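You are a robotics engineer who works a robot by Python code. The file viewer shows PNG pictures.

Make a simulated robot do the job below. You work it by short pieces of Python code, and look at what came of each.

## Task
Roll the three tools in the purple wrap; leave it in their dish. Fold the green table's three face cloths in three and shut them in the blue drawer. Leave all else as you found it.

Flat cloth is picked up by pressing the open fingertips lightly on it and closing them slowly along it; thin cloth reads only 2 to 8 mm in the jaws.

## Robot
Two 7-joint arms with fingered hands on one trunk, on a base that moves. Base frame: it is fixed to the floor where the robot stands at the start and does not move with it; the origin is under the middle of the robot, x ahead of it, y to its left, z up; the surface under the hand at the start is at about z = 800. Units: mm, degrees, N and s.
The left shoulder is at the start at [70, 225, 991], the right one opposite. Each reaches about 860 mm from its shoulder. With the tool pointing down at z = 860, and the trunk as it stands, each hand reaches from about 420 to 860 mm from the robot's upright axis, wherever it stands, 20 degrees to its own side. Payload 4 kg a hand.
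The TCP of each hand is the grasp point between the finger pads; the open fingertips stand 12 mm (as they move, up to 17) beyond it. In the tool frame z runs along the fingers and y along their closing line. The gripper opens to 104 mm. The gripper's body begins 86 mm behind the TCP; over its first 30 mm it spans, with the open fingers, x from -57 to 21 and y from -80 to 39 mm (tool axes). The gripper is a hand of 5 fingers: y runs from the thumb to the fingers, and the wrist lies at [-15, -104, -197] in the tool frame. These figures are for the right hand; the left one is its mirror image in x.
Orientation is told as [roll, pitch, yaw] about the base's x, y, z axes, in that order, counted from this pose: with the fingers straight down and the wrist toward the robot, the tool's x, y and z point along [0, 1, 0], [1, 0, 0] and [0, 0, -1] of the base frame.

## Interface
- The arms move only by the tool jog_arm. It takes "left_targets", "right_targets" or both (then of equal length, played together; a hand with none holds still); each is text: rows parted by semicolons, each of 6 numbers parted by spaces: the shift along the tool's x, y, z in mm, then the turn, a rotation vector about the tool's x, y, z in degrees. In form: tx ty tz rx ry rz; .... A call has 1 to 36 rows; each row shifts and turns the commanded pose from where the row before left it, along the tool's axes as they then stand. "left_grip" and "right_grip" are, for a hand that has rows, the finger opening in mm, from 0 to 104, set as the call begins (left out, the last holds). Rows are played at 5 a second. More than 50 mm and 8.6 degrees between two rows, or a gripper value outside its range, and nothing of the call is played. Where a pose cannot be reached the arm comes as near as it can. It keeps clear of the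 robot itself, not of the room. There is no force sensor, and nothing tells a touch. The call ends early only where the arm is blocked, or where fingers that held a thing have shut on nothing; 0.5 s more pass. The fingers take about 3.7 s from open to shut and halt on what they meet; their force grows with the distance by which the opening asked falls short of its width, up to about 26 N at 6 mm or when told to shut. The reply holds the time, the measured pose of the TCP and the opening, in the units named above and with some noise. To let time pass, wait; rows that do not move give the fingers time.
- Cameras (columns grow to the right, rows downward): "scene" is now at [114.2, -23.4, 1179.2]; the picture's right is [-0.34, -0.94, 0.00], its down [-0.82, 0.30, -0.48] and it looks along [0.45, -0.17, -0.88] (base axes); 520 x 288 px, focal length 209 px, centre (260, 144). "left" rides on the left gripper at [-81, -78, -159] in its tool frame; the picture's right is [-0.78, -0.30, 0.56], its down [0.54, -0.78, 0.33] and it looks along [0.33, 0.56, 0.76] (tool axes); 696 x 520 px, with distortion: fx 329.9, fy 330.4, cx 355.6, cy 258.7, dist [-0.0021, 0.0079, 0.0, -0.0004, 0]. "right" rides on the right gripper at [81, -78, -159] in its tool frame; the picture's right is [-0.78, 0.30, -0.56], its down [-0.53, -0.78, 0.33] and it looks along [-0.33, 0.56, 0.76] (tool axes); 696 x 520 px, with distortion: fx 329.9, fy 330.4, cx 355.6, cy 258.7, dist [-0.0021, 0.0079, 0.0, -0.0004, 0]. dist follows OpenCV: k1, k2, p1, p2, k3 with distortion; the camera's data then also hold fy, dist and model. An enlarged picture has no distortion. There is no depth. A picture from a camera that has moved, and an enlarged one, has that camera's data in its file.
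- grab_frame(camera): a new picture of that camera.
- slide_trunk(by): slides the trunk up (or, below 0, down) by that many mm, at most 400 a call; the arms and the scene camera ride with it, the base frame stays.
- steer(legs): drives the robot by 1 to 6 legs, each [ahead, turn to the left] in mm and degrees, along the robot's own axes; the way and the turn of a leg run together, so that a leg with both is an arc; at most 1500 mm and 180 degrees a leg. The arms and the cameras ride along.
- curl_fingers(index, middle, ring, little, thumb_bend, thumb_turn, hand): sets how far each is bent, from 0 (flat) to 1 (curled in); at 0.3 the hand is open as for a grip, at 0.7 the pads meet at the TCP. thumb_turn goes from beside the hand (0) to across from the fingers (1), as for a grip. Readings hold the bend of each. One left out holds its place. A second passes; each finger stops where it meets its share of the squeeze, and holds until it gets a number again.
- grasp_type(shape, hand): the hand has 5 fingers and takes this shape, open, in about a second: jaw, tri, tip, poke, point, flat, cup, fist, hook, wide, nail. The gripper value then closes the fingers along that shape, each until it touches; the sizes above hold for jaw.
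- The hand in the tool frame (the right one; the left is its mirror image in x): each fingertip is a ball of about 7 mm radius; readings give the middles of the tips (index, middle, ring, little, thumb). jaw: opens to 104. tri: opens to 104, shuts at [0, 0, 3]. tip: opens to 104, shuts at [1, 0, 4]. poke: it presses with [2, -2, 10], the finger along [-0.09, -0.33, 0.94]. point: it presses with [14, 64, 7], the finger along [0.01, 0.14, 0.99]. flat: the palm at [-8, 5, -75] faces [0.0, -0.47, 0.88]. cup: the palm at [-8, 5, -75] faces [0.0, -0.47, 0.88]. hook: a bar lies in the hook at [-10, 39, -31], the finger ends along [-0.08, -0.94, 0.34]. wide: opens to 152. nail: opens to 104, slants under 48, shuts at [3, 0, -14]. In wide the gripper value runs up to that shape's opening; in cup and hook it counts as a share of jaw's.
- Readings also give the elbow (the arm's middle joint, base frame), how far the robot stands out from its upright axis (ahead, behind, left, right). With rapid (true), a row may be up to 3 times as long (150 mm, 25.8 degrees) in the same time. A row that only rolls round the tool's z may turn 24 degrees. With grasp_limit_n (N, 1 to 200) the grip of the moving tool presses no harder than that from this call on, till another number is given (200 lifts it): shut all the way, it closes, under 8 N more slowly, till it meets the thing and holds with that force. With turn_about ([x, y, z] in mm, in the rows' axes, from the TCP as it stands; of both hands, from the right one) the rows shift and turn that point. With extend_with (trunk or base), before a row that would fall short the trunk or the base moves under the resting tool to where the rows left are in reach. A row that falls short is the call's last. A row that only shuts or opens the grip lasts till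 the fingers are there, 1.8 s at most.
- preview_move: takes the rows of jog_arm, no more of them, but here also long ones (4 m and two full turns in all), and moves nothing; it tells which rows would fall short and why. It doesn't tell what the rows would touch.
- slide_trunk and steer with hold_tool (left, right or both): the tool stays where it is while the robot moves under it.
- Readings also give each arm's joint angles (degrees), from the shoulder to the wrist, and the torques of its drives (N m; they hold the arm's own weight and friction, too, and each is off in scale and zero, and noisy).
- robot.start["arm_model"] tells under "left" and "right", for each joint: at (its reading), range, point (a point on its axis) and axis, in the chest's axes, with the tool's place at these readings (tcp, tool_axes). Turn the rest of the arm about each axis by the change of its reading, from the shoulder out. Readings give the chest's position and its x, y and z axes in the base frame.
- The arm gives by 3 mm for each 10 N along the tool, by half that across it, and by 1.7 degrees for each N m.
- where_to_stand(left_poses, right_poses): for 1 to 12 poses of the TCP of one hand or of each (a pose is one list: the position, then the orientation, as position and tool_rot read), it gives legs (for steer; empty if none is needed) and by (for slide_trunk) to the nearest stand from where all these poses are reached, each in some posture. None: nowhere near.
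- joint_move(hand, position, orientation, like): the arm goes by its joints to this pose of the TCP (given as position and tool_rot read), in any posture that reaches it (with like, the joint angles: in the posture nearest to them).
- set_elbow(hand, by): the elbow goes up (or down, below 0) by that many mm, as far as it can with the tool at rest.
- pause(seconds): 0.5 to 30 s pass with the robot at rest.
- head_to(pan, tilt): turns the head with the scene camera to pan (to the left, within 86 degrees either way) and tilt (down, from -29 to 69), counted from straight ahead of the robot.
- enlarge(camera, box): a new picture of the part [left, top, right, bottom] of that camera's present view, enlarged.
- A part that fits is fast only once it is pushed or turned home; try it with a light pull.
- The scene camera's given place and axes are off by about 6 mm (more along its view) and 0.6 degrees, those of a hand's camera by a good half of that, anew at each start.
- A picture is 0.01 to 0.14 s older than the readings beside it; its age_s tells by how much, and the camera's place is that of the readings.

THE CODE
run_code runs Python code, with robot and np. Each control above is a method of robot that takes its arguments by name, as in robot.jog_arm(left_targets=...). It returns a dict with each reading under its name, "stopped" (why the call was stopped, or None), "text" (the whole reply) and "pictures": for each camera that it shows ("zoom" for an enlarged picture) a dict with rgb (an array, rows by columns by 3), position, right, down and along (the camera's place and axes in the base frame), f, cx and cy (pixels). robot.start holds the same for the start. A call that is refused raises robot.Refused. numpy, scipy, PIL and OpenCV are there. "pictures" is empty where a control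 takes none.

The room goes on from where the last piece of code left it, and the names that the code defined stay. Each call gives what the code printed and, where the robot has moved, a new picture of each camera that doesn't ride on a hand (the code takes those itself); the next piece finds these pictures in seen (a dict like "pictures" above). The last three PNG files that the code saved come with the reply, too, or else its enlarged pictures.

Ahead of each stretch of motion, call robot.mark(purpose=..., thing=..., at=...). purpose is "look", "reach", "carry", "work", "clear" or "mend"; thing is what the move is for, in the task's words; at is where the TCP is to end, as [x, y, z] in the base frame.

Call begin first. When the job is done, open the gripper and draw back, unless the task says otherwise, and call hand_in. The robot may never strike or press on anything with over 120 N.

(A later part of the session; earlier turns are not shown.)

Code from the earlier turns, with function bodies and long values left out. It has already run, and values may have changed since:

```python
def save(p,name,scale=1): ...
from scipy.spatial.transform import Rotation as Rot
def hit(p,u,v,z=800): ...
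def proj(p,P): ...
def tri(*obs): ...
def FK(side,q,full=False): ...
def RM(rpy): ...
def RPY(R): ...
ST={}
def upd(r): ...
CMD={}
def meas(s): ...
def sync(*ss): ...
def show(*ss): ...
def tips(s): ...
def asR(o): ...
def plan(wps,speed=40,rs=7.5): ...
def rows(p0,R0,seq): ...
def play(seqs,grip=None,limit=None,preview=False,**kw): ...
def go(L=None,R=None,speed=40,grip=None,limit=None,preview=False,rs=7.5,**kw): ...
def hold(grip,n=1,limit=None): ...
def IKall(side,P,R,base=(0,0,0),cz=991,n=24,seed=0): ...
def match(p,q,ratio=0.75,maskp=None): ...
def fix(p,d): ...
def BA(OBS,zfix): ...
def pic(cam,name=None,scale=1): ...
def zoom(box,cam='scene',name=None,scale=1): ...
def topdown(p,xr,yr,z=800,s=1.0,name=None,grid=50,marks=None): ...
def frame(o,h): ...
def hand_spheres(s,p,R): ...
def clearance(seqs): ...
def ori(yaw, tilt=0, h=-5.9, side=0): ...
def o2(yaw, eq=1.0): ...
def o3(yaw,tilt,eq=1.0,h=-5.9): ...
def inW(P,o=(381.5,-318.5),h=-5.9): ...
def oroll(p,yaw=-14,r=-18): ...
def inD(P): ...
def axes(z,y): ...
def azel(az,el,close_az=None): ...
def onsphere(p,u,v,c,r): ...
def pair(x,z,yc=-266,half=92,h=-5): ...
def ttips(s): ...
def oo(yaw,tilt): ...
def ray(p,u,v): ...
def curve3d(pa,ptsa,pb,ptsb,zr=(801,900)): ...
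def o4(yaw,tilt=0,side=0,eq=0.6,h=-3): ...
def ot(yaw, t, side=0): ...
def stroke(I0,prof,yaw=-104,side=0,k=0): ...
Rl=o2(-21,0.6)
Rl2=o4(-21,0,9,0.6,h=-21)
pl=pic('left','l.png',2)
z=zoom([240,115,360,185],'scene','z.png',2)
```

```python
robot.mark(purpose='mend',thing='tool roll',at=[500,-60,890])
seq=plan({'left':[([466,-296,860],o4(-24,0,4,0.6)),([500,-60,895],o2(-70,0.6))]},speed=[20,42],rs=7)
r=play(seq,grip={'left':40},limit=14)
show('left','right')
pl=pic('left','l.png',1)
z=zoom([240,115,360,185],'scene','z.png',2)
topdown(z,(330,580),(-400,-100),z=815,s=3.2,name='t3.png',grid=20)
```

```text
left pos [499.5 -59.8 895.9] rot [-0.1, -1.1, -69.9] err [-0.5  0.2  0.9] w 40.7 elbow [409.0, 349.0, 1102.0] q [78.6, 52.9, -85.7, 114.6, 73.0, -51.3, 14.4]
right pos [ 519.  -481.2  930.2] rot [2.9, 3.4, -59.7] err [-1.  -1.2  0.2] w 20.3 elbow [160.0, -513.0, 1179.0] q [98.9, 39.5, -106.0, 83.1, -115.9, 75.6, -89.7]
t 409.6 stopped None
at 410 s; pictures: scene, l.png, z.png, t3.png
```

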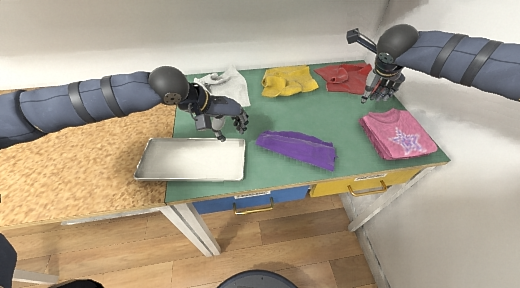

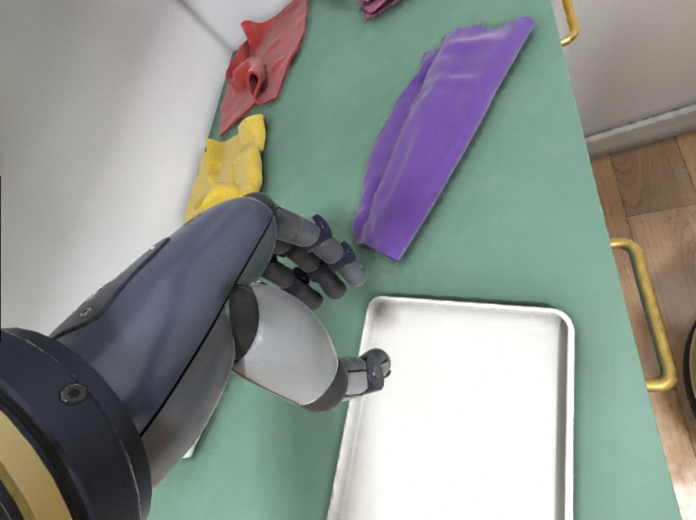

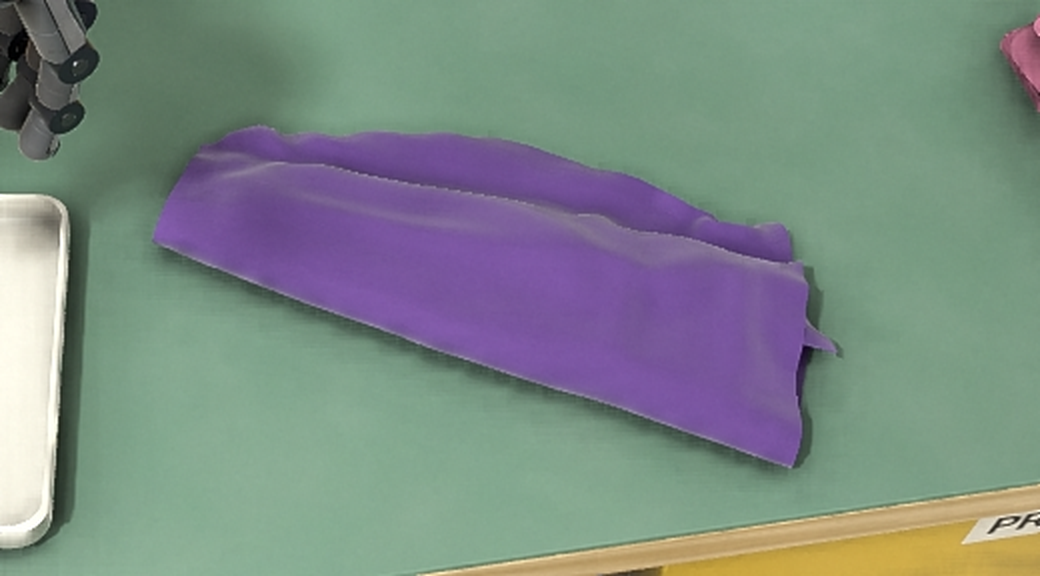

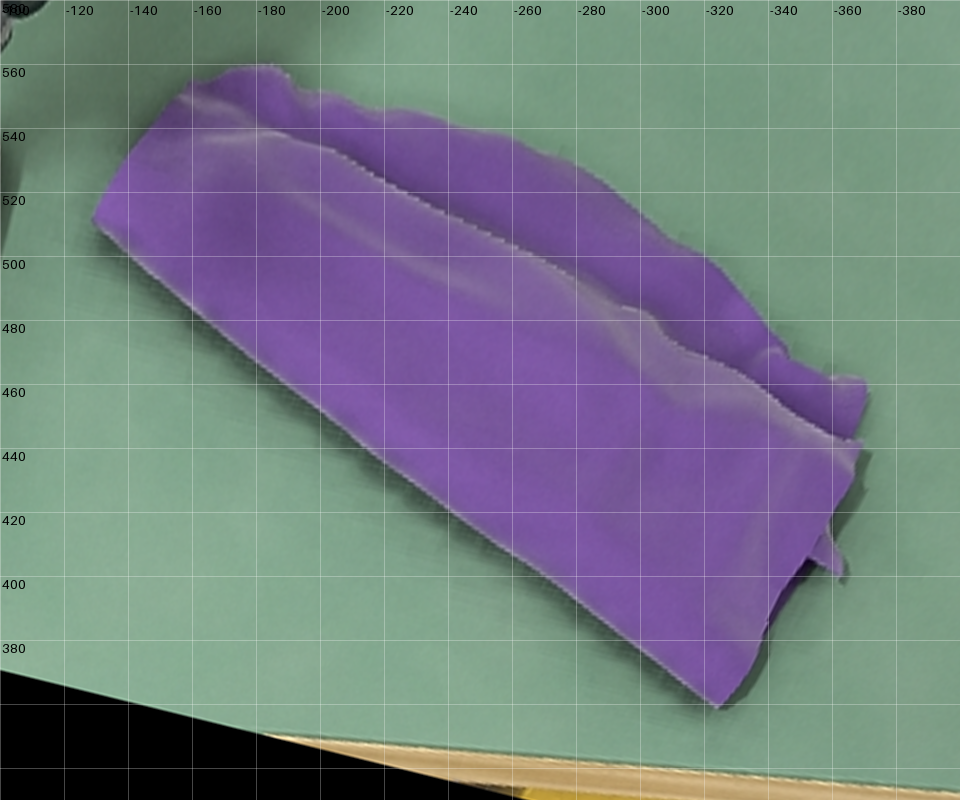

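```python
from PIL import Image, ImageOps
def enh(p,name,scale=2):
    g=p['rgb'].astype(float); m=(g[...,2]>g[...,1]+15); v=g.mean(2); lo,hi=np.percentile(v[m],[1,99.5])
    im=Image.fromarray((np.clip((v-lo)/(hi-lo),0,1)*255).astype('uint8')); im.resize((im.width*scale,im.height*scale),Image.LANCZOS).save(name)
a=zoom([390,0,550,160],'left'); enh(a,'zl.png',2)
z1=zoom([290,132,345,175],'scene'); enh(z1,'z1.png',2)
pr=pic('right','r.png',1)
```

```text
at 410 s; pictures: zl.png, z1.png, r.png
```

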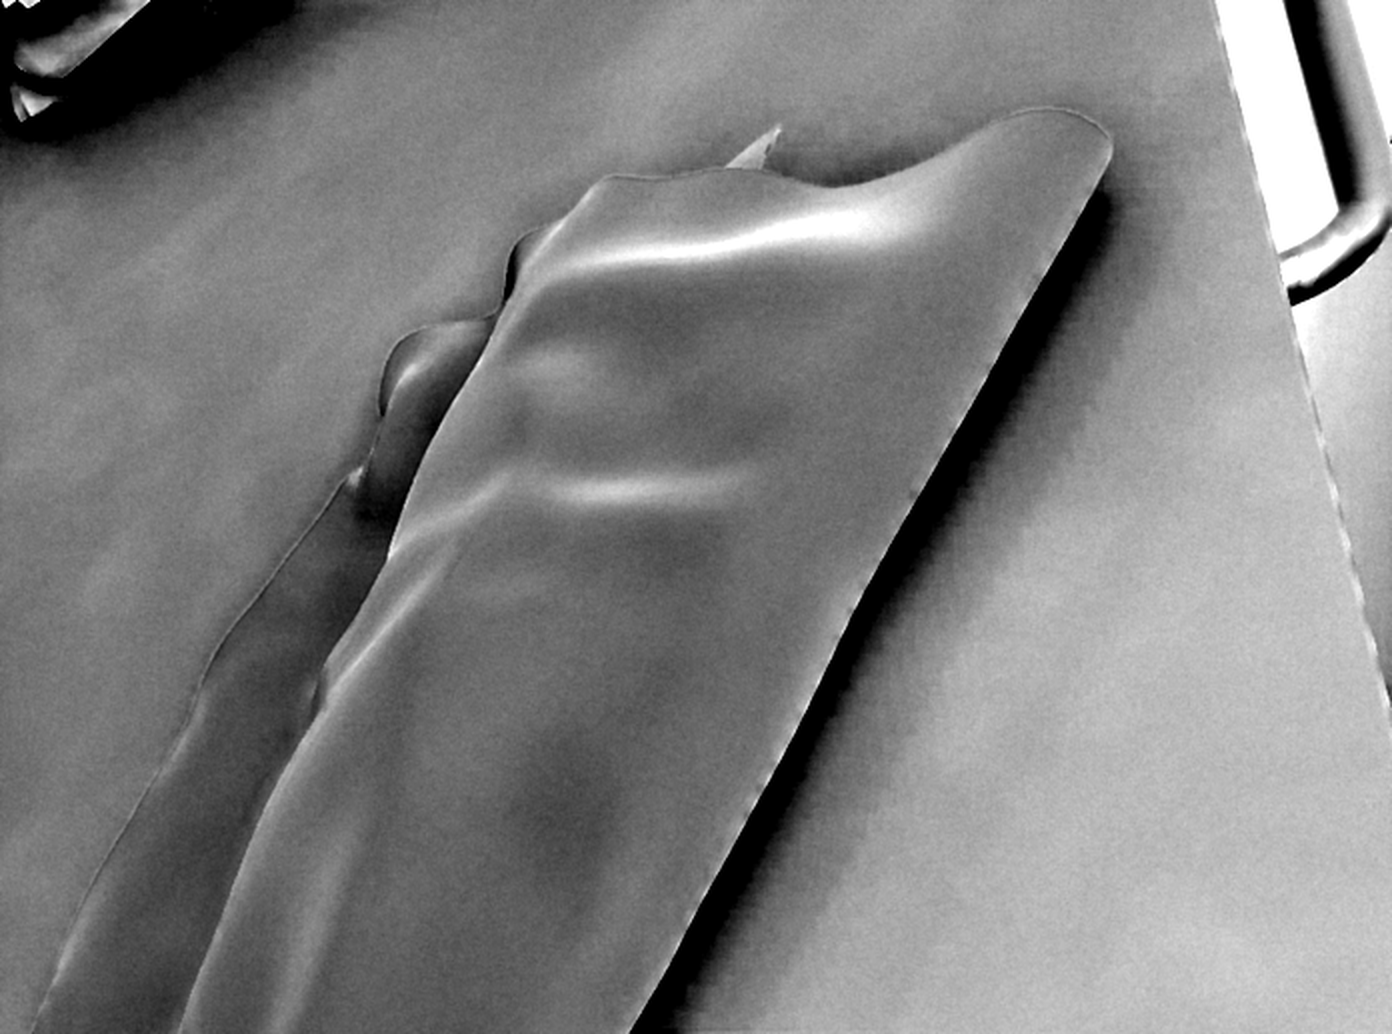

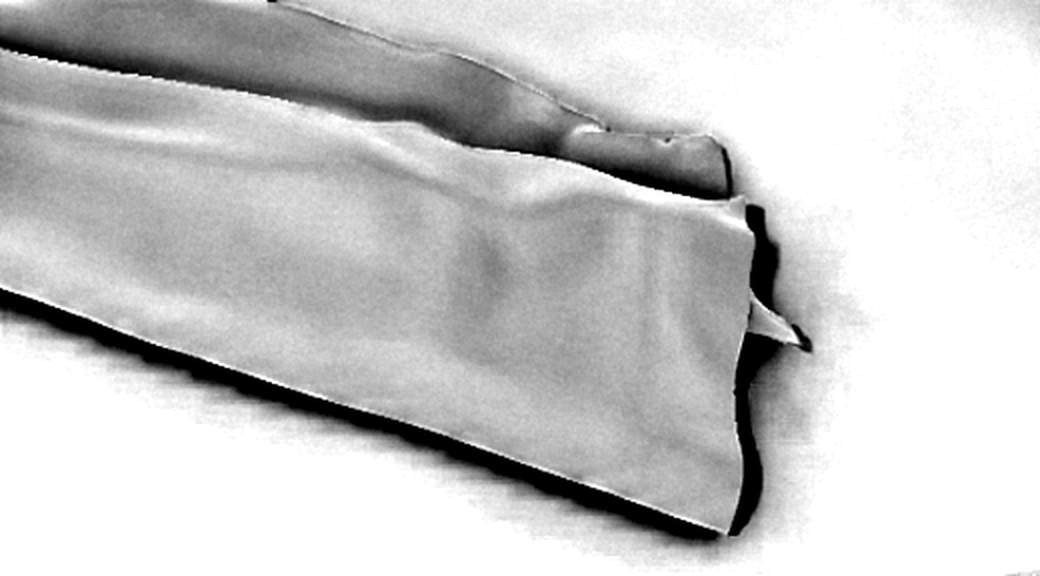

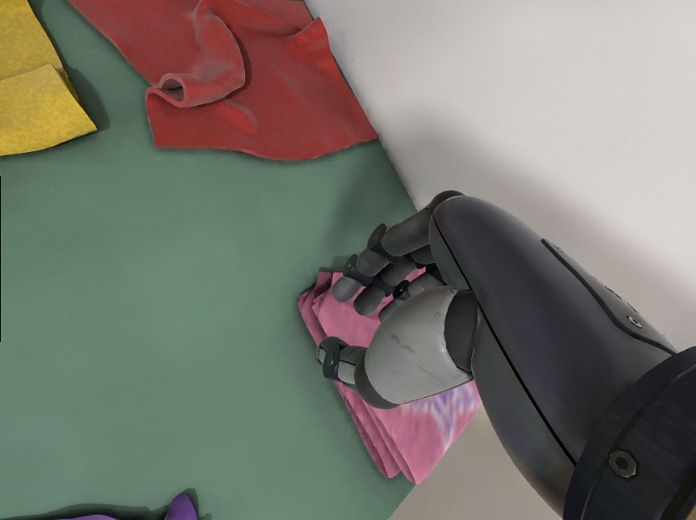

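```python
print(robot.start['arm_model']['left']['range'], robot.start['arm_model']['right']['range'])
print(ST['trunk travel left (down, up)'], ST['robot x, y, heading'], ST['stands out'], ST['chest position'])
def pv(side,W,speed=45,rs=8,n=260):
    seq=plan({side:W},speed=speed,rs=rs); s=seq[side]; st=max(1,int(np.ceil(len(s)/36))); idx=list(range(len(s)-1,-1,-st))[::-1]
    r=robot.preview_move(**{side+'_targets':rows(*CMD[side],[s[i] for i in idx])}); print(len(idx),r['text'].split('\n')[0][:n+200])
W=[([434,-293,850],o2(-33)),([434,-293,834],o2(-33)),([500,-335,834],o2(-40)),([460,-270,834],o2(-90)),([455,-200,834],o2(-140)),([470,-140,834],o2(-185)),([500,0,834],o2(-194)),([530,121,834],o2(-194))]
for k in (4,5,6,7,8): pv('left',W[:k])
```

```text
[[-66.0, 170.0], [-23.0, 147.0], [-147.0, 147.0], [2.0, 144.0], [-164.0, 164.0], [-115.0, 115.0], [-172.0, 172.0]] [[-66.0, 170.0], [-23.0, 147.0], [-147.0, 147.0], [2.0, 144.0], [-164.0, 164.0], [-115.0, 115.0], [-172.0, 172.0]]
[-638.0, 302.0] [-13.6, -6.5, -19.4] [710.0, 270.0, 540.0, 500.0] [-14.9, -4.6, 1143.1]
23 every row is in reach
34 every row is in reach
22 every row is in reach
25 every row is in reach
27 every row is in reach
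at 410 s; pictures: scene
```

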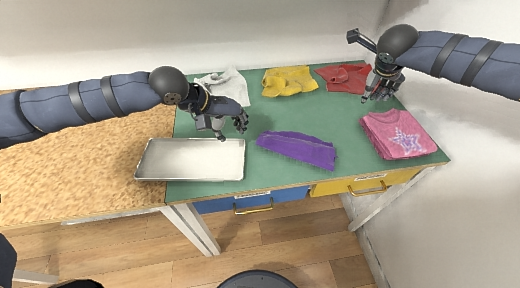

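```python
robot.mark(purpose='reach',thing='tool roll',at=[436,-293,815])
Rl=o4(-33,0,-3,0.6,h=-33)
r=go(L=[([470,-180,895],o2(-50,0.6)),([437,-292,862],Rl),([436,-293,821],Rl)],speed=[45,40,14],grip={'left':84})
show('left'); print(tips('left'))
if abs(meas('left')[0][2]-821)<2.4:
    r=go(L=[([436,-293,814.3],Rl)],speed=4)
    show('left'); print(tips('left'))
pl=pic('left','l.png',2)
```

```text
left pos [ 436.  -293.8  820.8] rot [-3.2, -0.6, -33.1] err [ 0.  -0.8 -0.2] w 82.3 elbow [425.0, 89.0, 1037.0] q [71.5, 5.4, -91.3, 90.8, 35.4, -74.8, 79.4]
t 411.8 stopped None
[[ 473.4 -326.6  817.5]
 [ 482.3 -311.3  817.1]
 [ 491.9 -297.   820. ]
 [ 499.4 -284.4  833. ]
 [ 394.2 -265.3  817.6]]
left pos [ 436.8 -293.2  815.2] rot [-3.1, -0.7, -33.1] err [ 0.8 -0.2  0.9] w 82.3 elbow [424.0, 90.0, 1034.0] q [70.9, 5.5, -91.5, 90.4, 34.7, -74.3, 79.4]
t 412.4 stopped None
[[ 474.2 -326.   812. ]
 [ 483.1 -310.6  811.6]
 [ 492.7 -296.4  814.5]
 [ 500.2 -283.8  827.6]
 [ 395.  -264.7  811.9]]
at 412 s; pictures: scene, l.png
```

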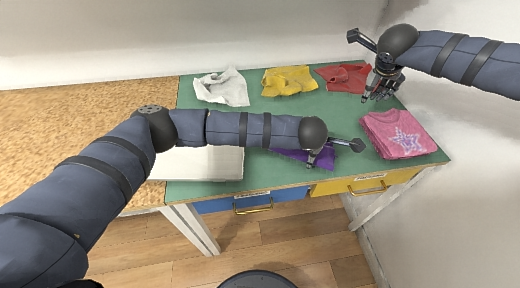

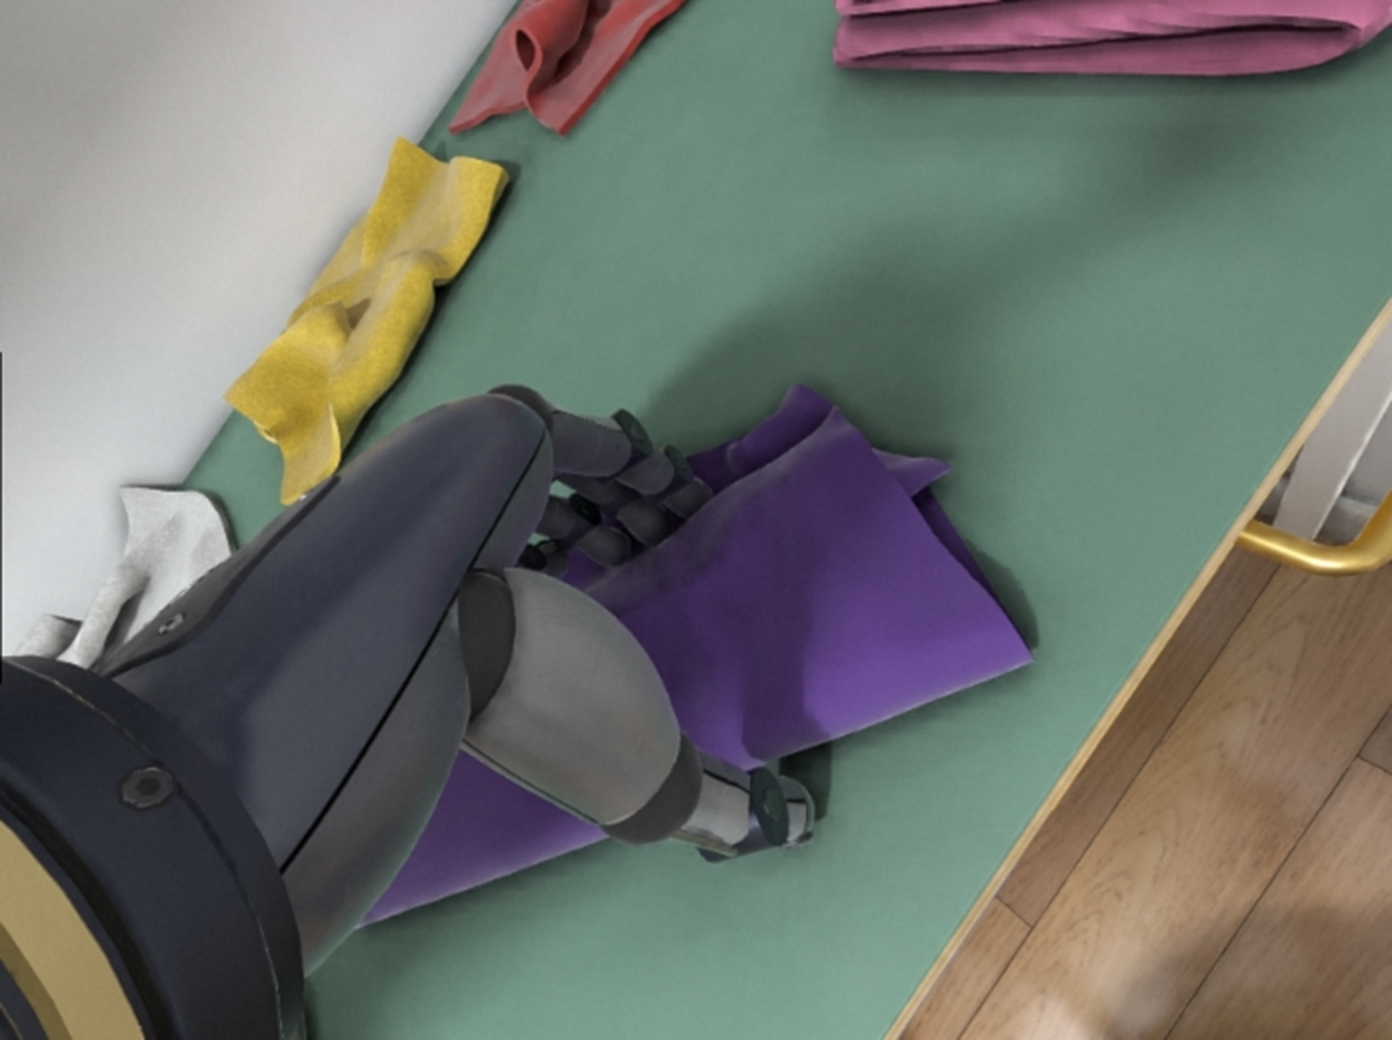

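```python
seq={'left':[(np.array([436,-293,813.6]),Rl)]*11}
r=play(seq,grip={'left':44},limit=12)
show('left'); print(ttips('left')); print(tips('left'))
pl=pic('left','l.png',2)
z=zoom([240,115,360,185],'scene','z.png',2)
```

```text
left pos [ 436.5 -293.2  814.6] rot [-3.2, -0.6, -33.1] err [ 0.5 -0.2  1. ] w 52.0 elbow [424.0, 90.0, 1033.0] q [70.8, 5.5, -91.6, 90.4, 34.7, -74.2, 79.4]
t 415.4 stopped None
[[ -5.9  32.7   4.7]
 [ 11.2  33.1   3.8]
 [ 28.7  31.5   0. ]
 [ 43.2  31.1 -11.8]
 [ -0.8 -34.5   3.5]]
[[ 460.6 -316.2  810.6]
 [ 470.3 -302.1  810.5]
 [ 478.5 -286.4  813.3]
 [ 486.4 -273.4  824.3]
 [ 407.1 -275.2  810.8]]
at 415 s; pictures: scene, l.png, z.png
```

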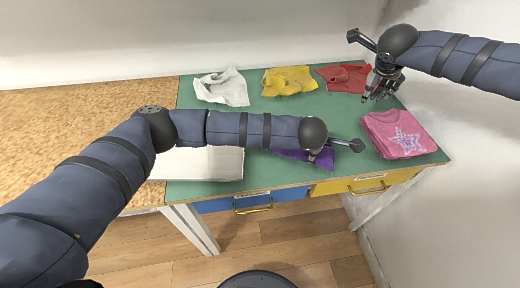

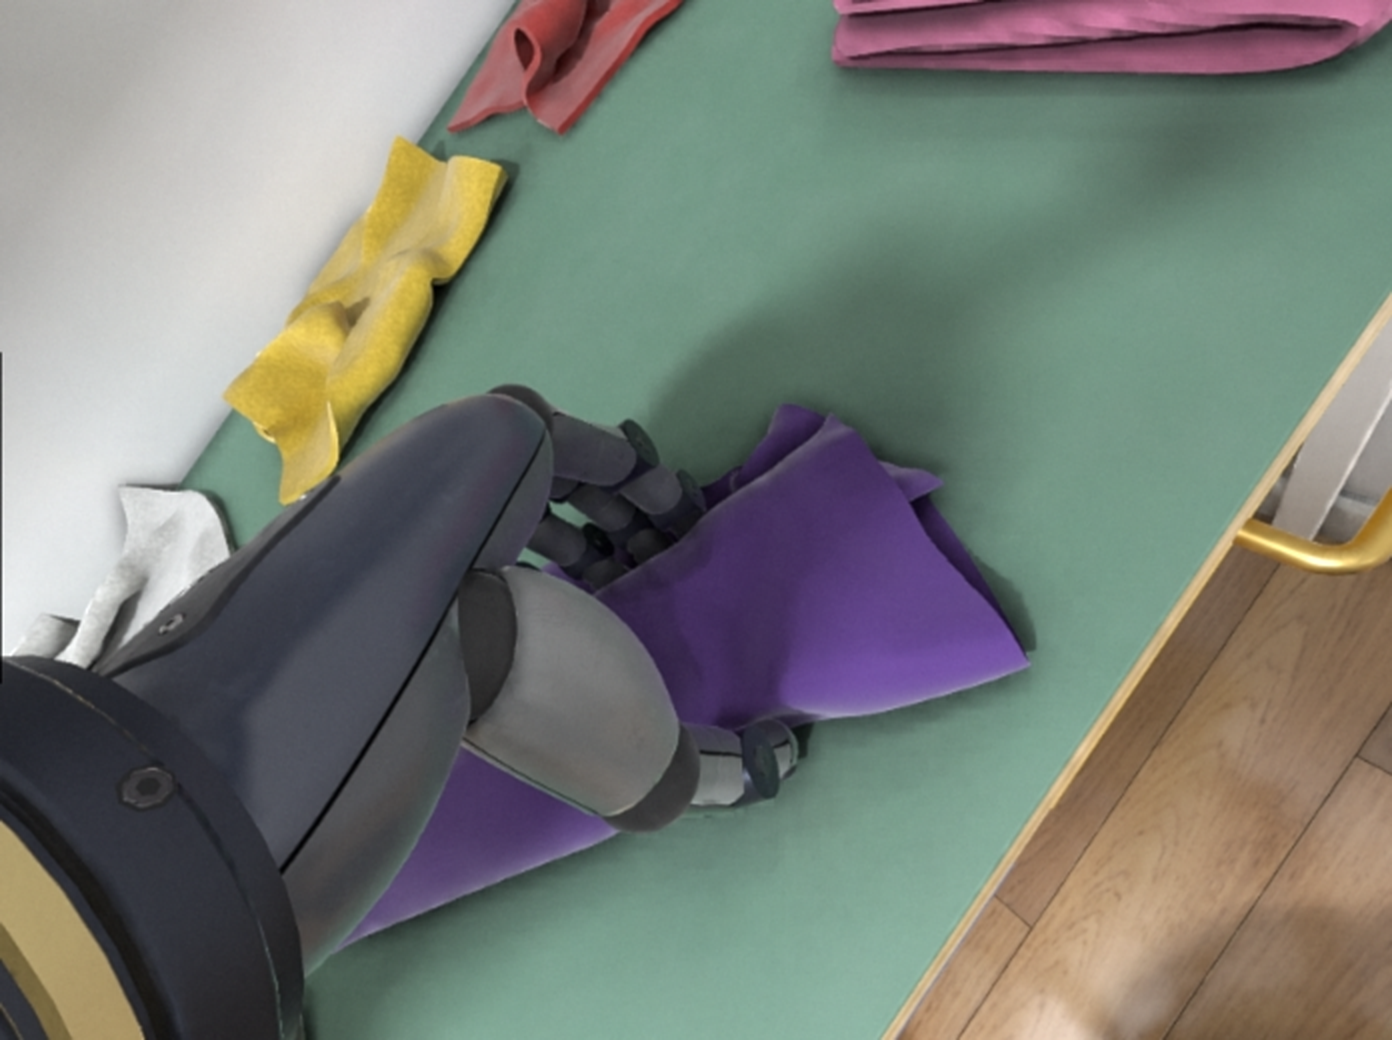

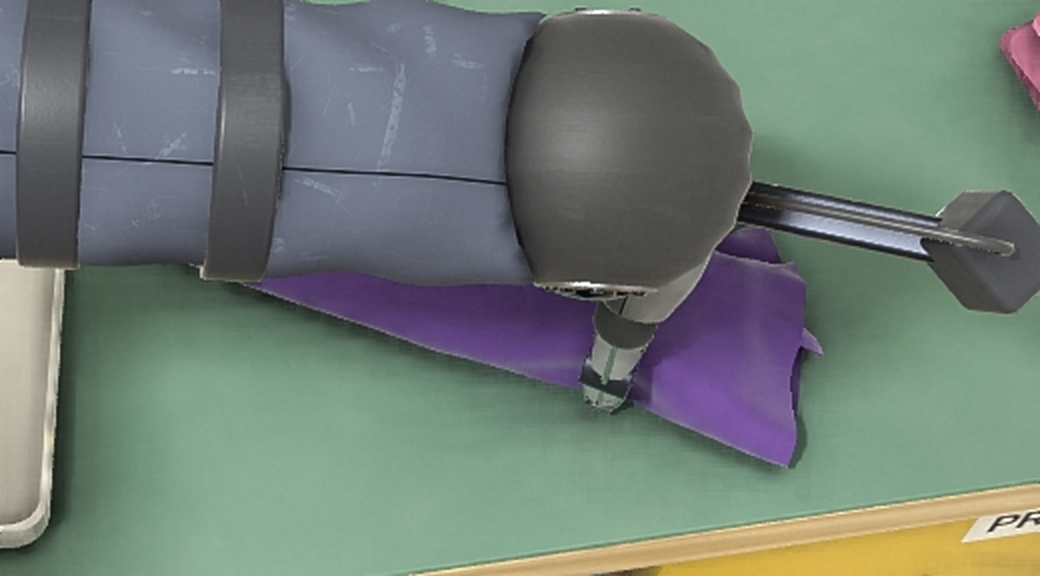

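```python
G0=CMD['left'][0].copy(); R0_=CMD['left'][1].copy(); A0=57.
T0=np.array([G0[0]+128*np.cos(np.radians(A0)),G0[1]+128*np.sin(np.radians(A0)),805.])
def swing(al,th,T=None):
    T=T0 if T is None else np.array([T[0],T[1],T[2] if len(T)>2 else 805.])
    u=-np.array([np.cos(np.radians(A0)),np.sin(np.radians(A0)),0]); ax=np.cross(u,[0,0,1.])
    M=Rot.from_euler('z',al-A0,degrees=True).as_matrix()@Rot.from_rotvec(ax*np.radians(th)).as_matrix()
    return (T+M@(G0-T0),M@R0_)
W=[swing(57,3),swing(54,6),swing(45,8),swing(30,9),swing(15,10),swing(0,11),swing(-15,12)]
for w in W: print(np.round(w[0]),np.round(RPY(w[1])))
robot.mark(purpose='carry',thing='tool roll',at=[float(x) for x in np.round(W[-1][0])])
seq=plan({'left':W},speed=[4,6,10,12,12,12,12],rs=5.5)
print(len(seq['left']),clearance(seq))
r=play(seq)
show('left'); print(ttips('left'))
pl=pic('left','l.png',1)
z=zoom([210,115,360,200],'scene','z.png',2)
```

```text
[ 436. -292.  820.] [ -6.  -1. -33.]
[ 431. -288.  827.] [ -9.  -1. -36.]
[ 417. -274.  831.] [-11.  -1. -45.]
[ 397. -248.  834.] [-12.  -1. -60.]
[ 385. -218.  836.] [-13.  -1. -75.]
[ 382. -186.  838.] [-14.  -1. -90.]
[ 387. -154.  840.] [ -15.   -1. -105.]
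17 [136, 135, 137, 142, 147, 154, 161, 168, 176, 184, 191, 198, 205, 211, 218, 224, 231]
left pos [ 387.1 -153.6  840.2] rot [-15.1, -1.0, -104.6] err [0.6 0.1 0.2] w 51.5 elbow [441.0, 240.0, 1060.0] q [73.2, 32.2, -88.9, 98.9, 103.4, -53.7, -23.7]
t 419.2 stopped None
[[ -6.   32.7   4.7]
 [ 11.2  33.1   3.8]
 [ 28.7  31.4  -0. ]
 [ 43.2  31.1 -11.8]
 [ -0.6 -34.    2.9]]
at 419 s; pictures: scene, l.png, z.png
```

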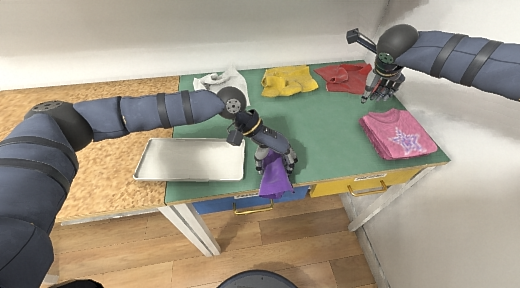

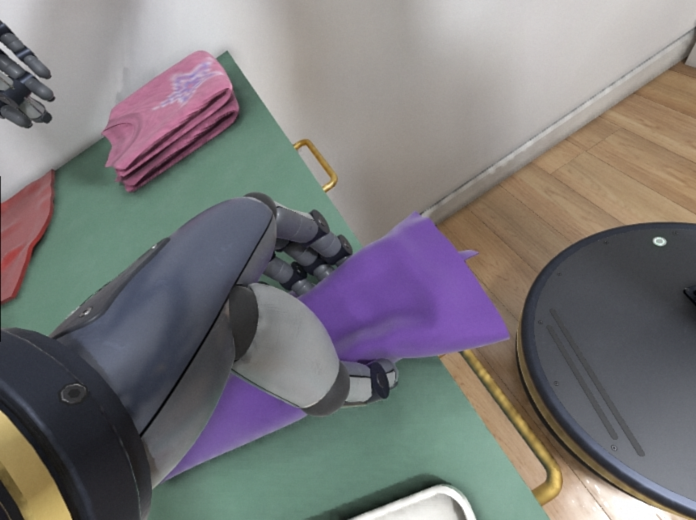

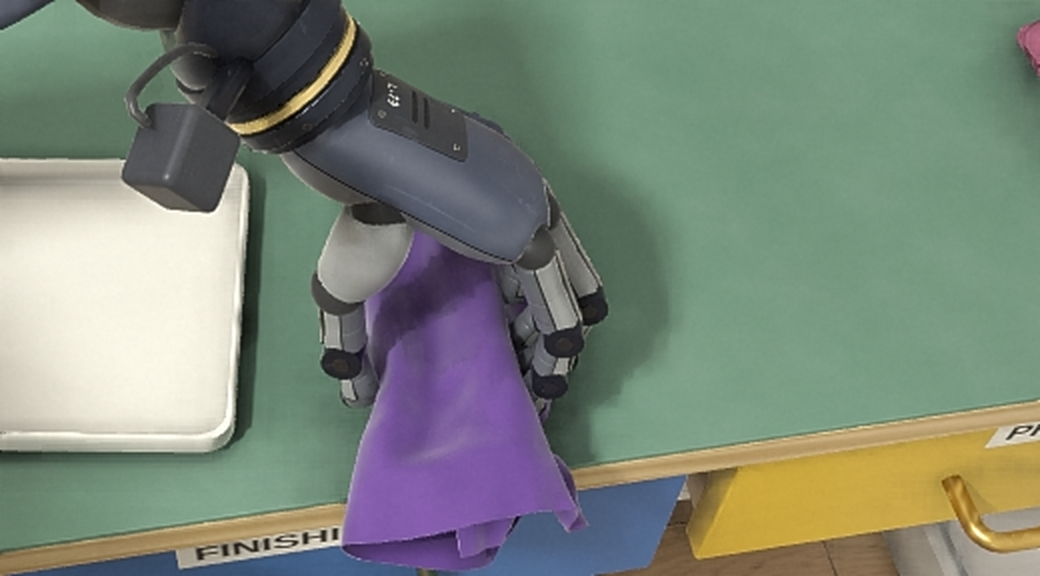

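```python
W=[swing(-30,14),swing(-45,15),swing(-60,15),swing(-74,15),swing(-87,15)]
robot.mark(purpose='carry',thing='tool roll',at=[float(x) for x in np.round(W[-1][0])])
seq=plan({'left':W},speed=12,rs=5.5)
play(seq,preview=True)
r=play(seq)
show('left'); print(ttips('left'))
pl=pic('left','l.png',1); pr=pic('right','r.png',1)
z=zoom([180,115,320,195],'scene','z.png',2)
```

```text
14 rows: every row is in reach
left fingertips at the last pose, as now bent (base frame): [[466.0, -60.0, 845.0], [467.0, -76.0, 840.0], [469.0, -93.0, 839.0], [472.0, -111.0, 845.0], [533.0, -61.0, 844.0]]
STOPPED stopped in row 3 (left hand): the held thing left the tool; the commanded pose is now the measured one
left pos [ 396.7 -131.   844.1] rot [-16.7, -0.6, -116.8] err [0. 0. 0.] w 43.0 elbow [443.0, 234.0, 1062.0] q [73.7, 31.2, -87.6, 92.6, 112.6, -64.3, -40.2]
t 420.1 stopped stopped in row 3 (left hand): the held thing left the tool; the commanded pose is now the measured one
[[ -6.   28.9   4.1]
 [ 10.6  28.5   3.9]
 [ 27.5  30.2   0.3]
 [ 42.8  31.  -11.9]
 [ -0.3 -29.    3. ]]
at 420 s; pictures: scene, l.png, r.png, z.png
```

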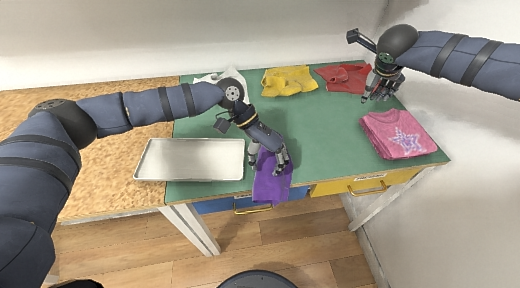

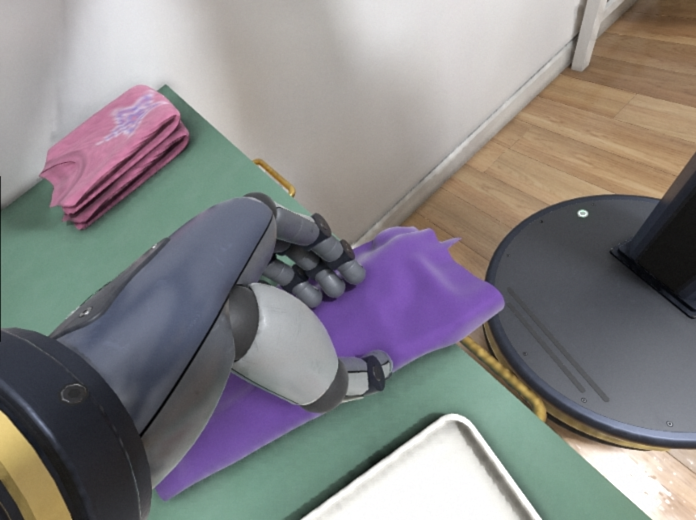

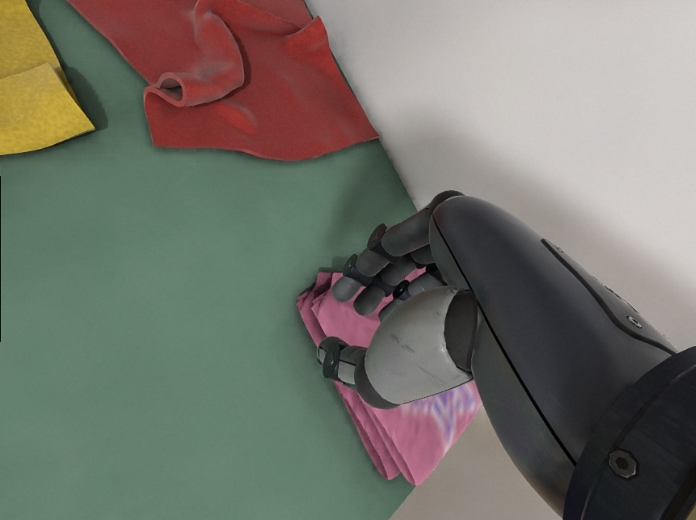

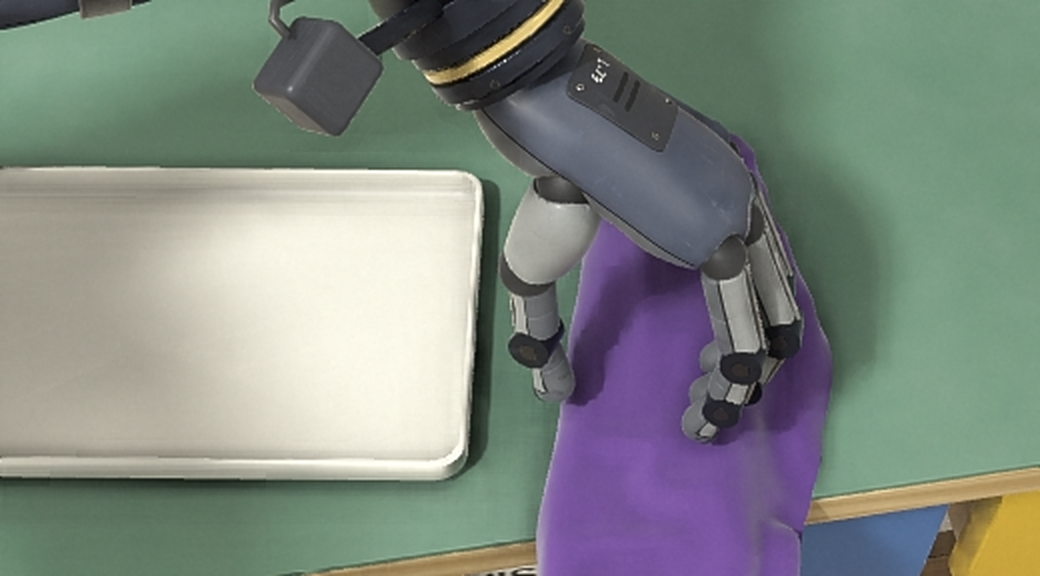

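```python
z=zoom([235,150,315,215],'scene','z.png',2)
topdown(z,(280,460),(-260,-80),z=812,s=4.5,name='t3.png',grid=20)
a=zoom([340,200,540,390],'left','zl.png',2)
```

```text
at 420 s; pictures: z.png, t3.png, zl.png
```

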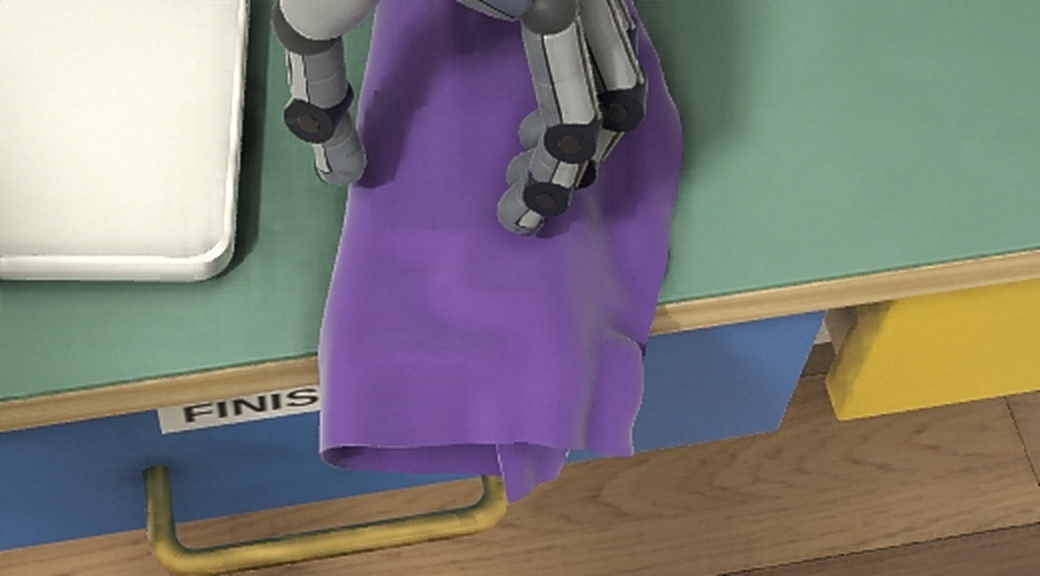

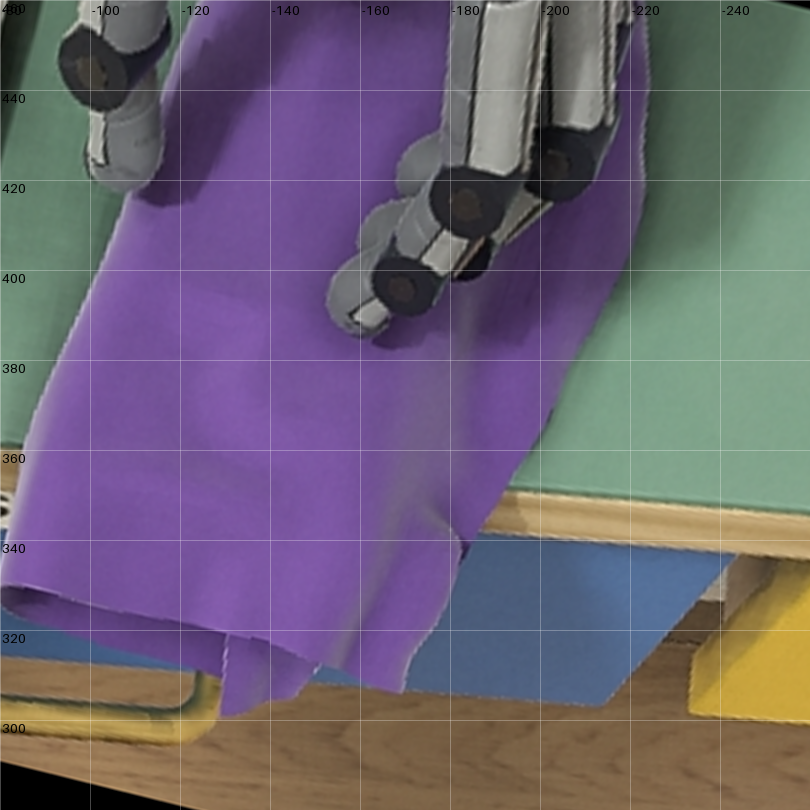

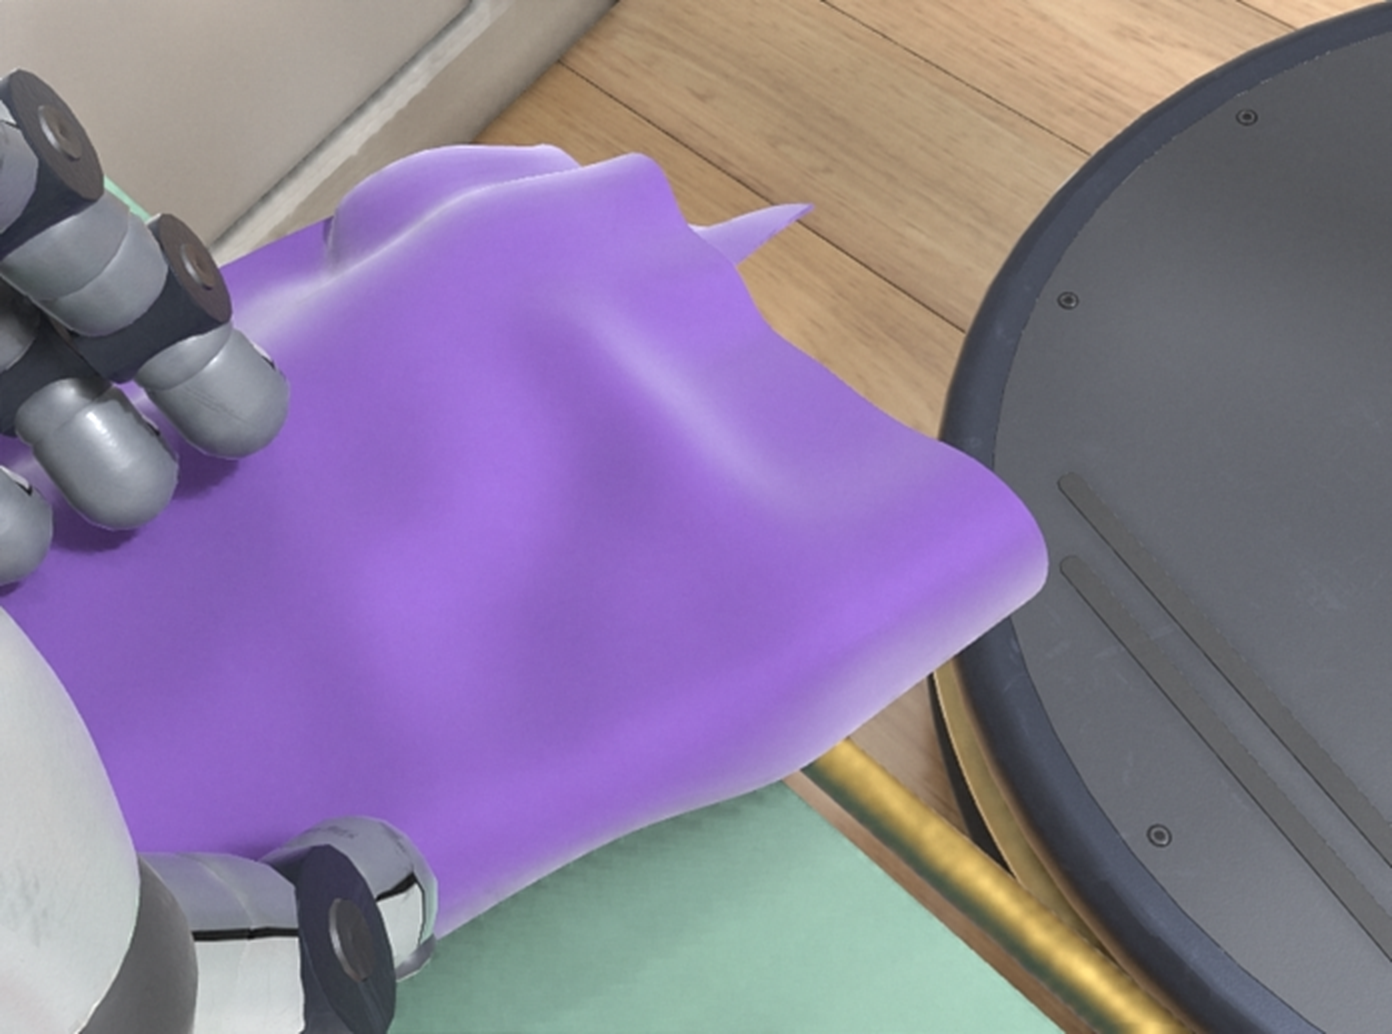

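```python
robot.mark(purpose='mend',thing='tool roll',at=[388,-139,813])
Rl=o4(-110,0,-3,0.6,h=-110)
r=go(L=[([390,-137,846],Rl),([388,-139,838],Rl)],speed=2.2,rs=3,grip={'left':84})
r=go(L=[([388,-139,820],Rl)],speed=8)
show('left'); print(tips('left'))
if abs(meas('left')[0][2]-820)<2.4:
    r=go(L=[([388,-139,813.6],Rl)],speed=4)
    show('left'); print(tips('left'))
pl=pic('left','l.png',2)
z=zoom([235,135,315,205],'scene','z.png',2)
```

```text
left pos [ 387.8 -139.2  819.9] rot [-3.0, -0.8, -110.2] err [-0.2 -0.2 -0.1] w 83.0 elbow [438.0, 259.0, 1063.0] q [73.6, 35.6, -92.8, 106.2, 92.1, -47.8, -25.8]
t 423.3 stopped None
[[ 364.5 -183.3  817.2]
 [ 381.4 -189.2  816.7]
 [ 396.7 -194.5  819.1]
 [ 411.4 -200.7  832.9]
 [ 404.7  -91.7  817. ]]
left pos [ 388.1 -138.7  813.5] rot [-3.0, -0.8, -110.2] err [ 0.1  0.3 -0.1] w 83.0 elbow [437.0, 259.0, 1060.0] q [72.9, 35.5, -93.0, 105.7, 91.7, -47.4, -26.3]
t 424.1 stopped None
[[ 364.8 -182.8  810.8]
 [ 381.7 -188.7  810.3]
 [ 397.  -194.   812.7]
 [ 411.7 -200.2  826.5]
 [ 405.   -91.2  810.6]]
at 424 s; pictures: scene, l.png, z.png
```

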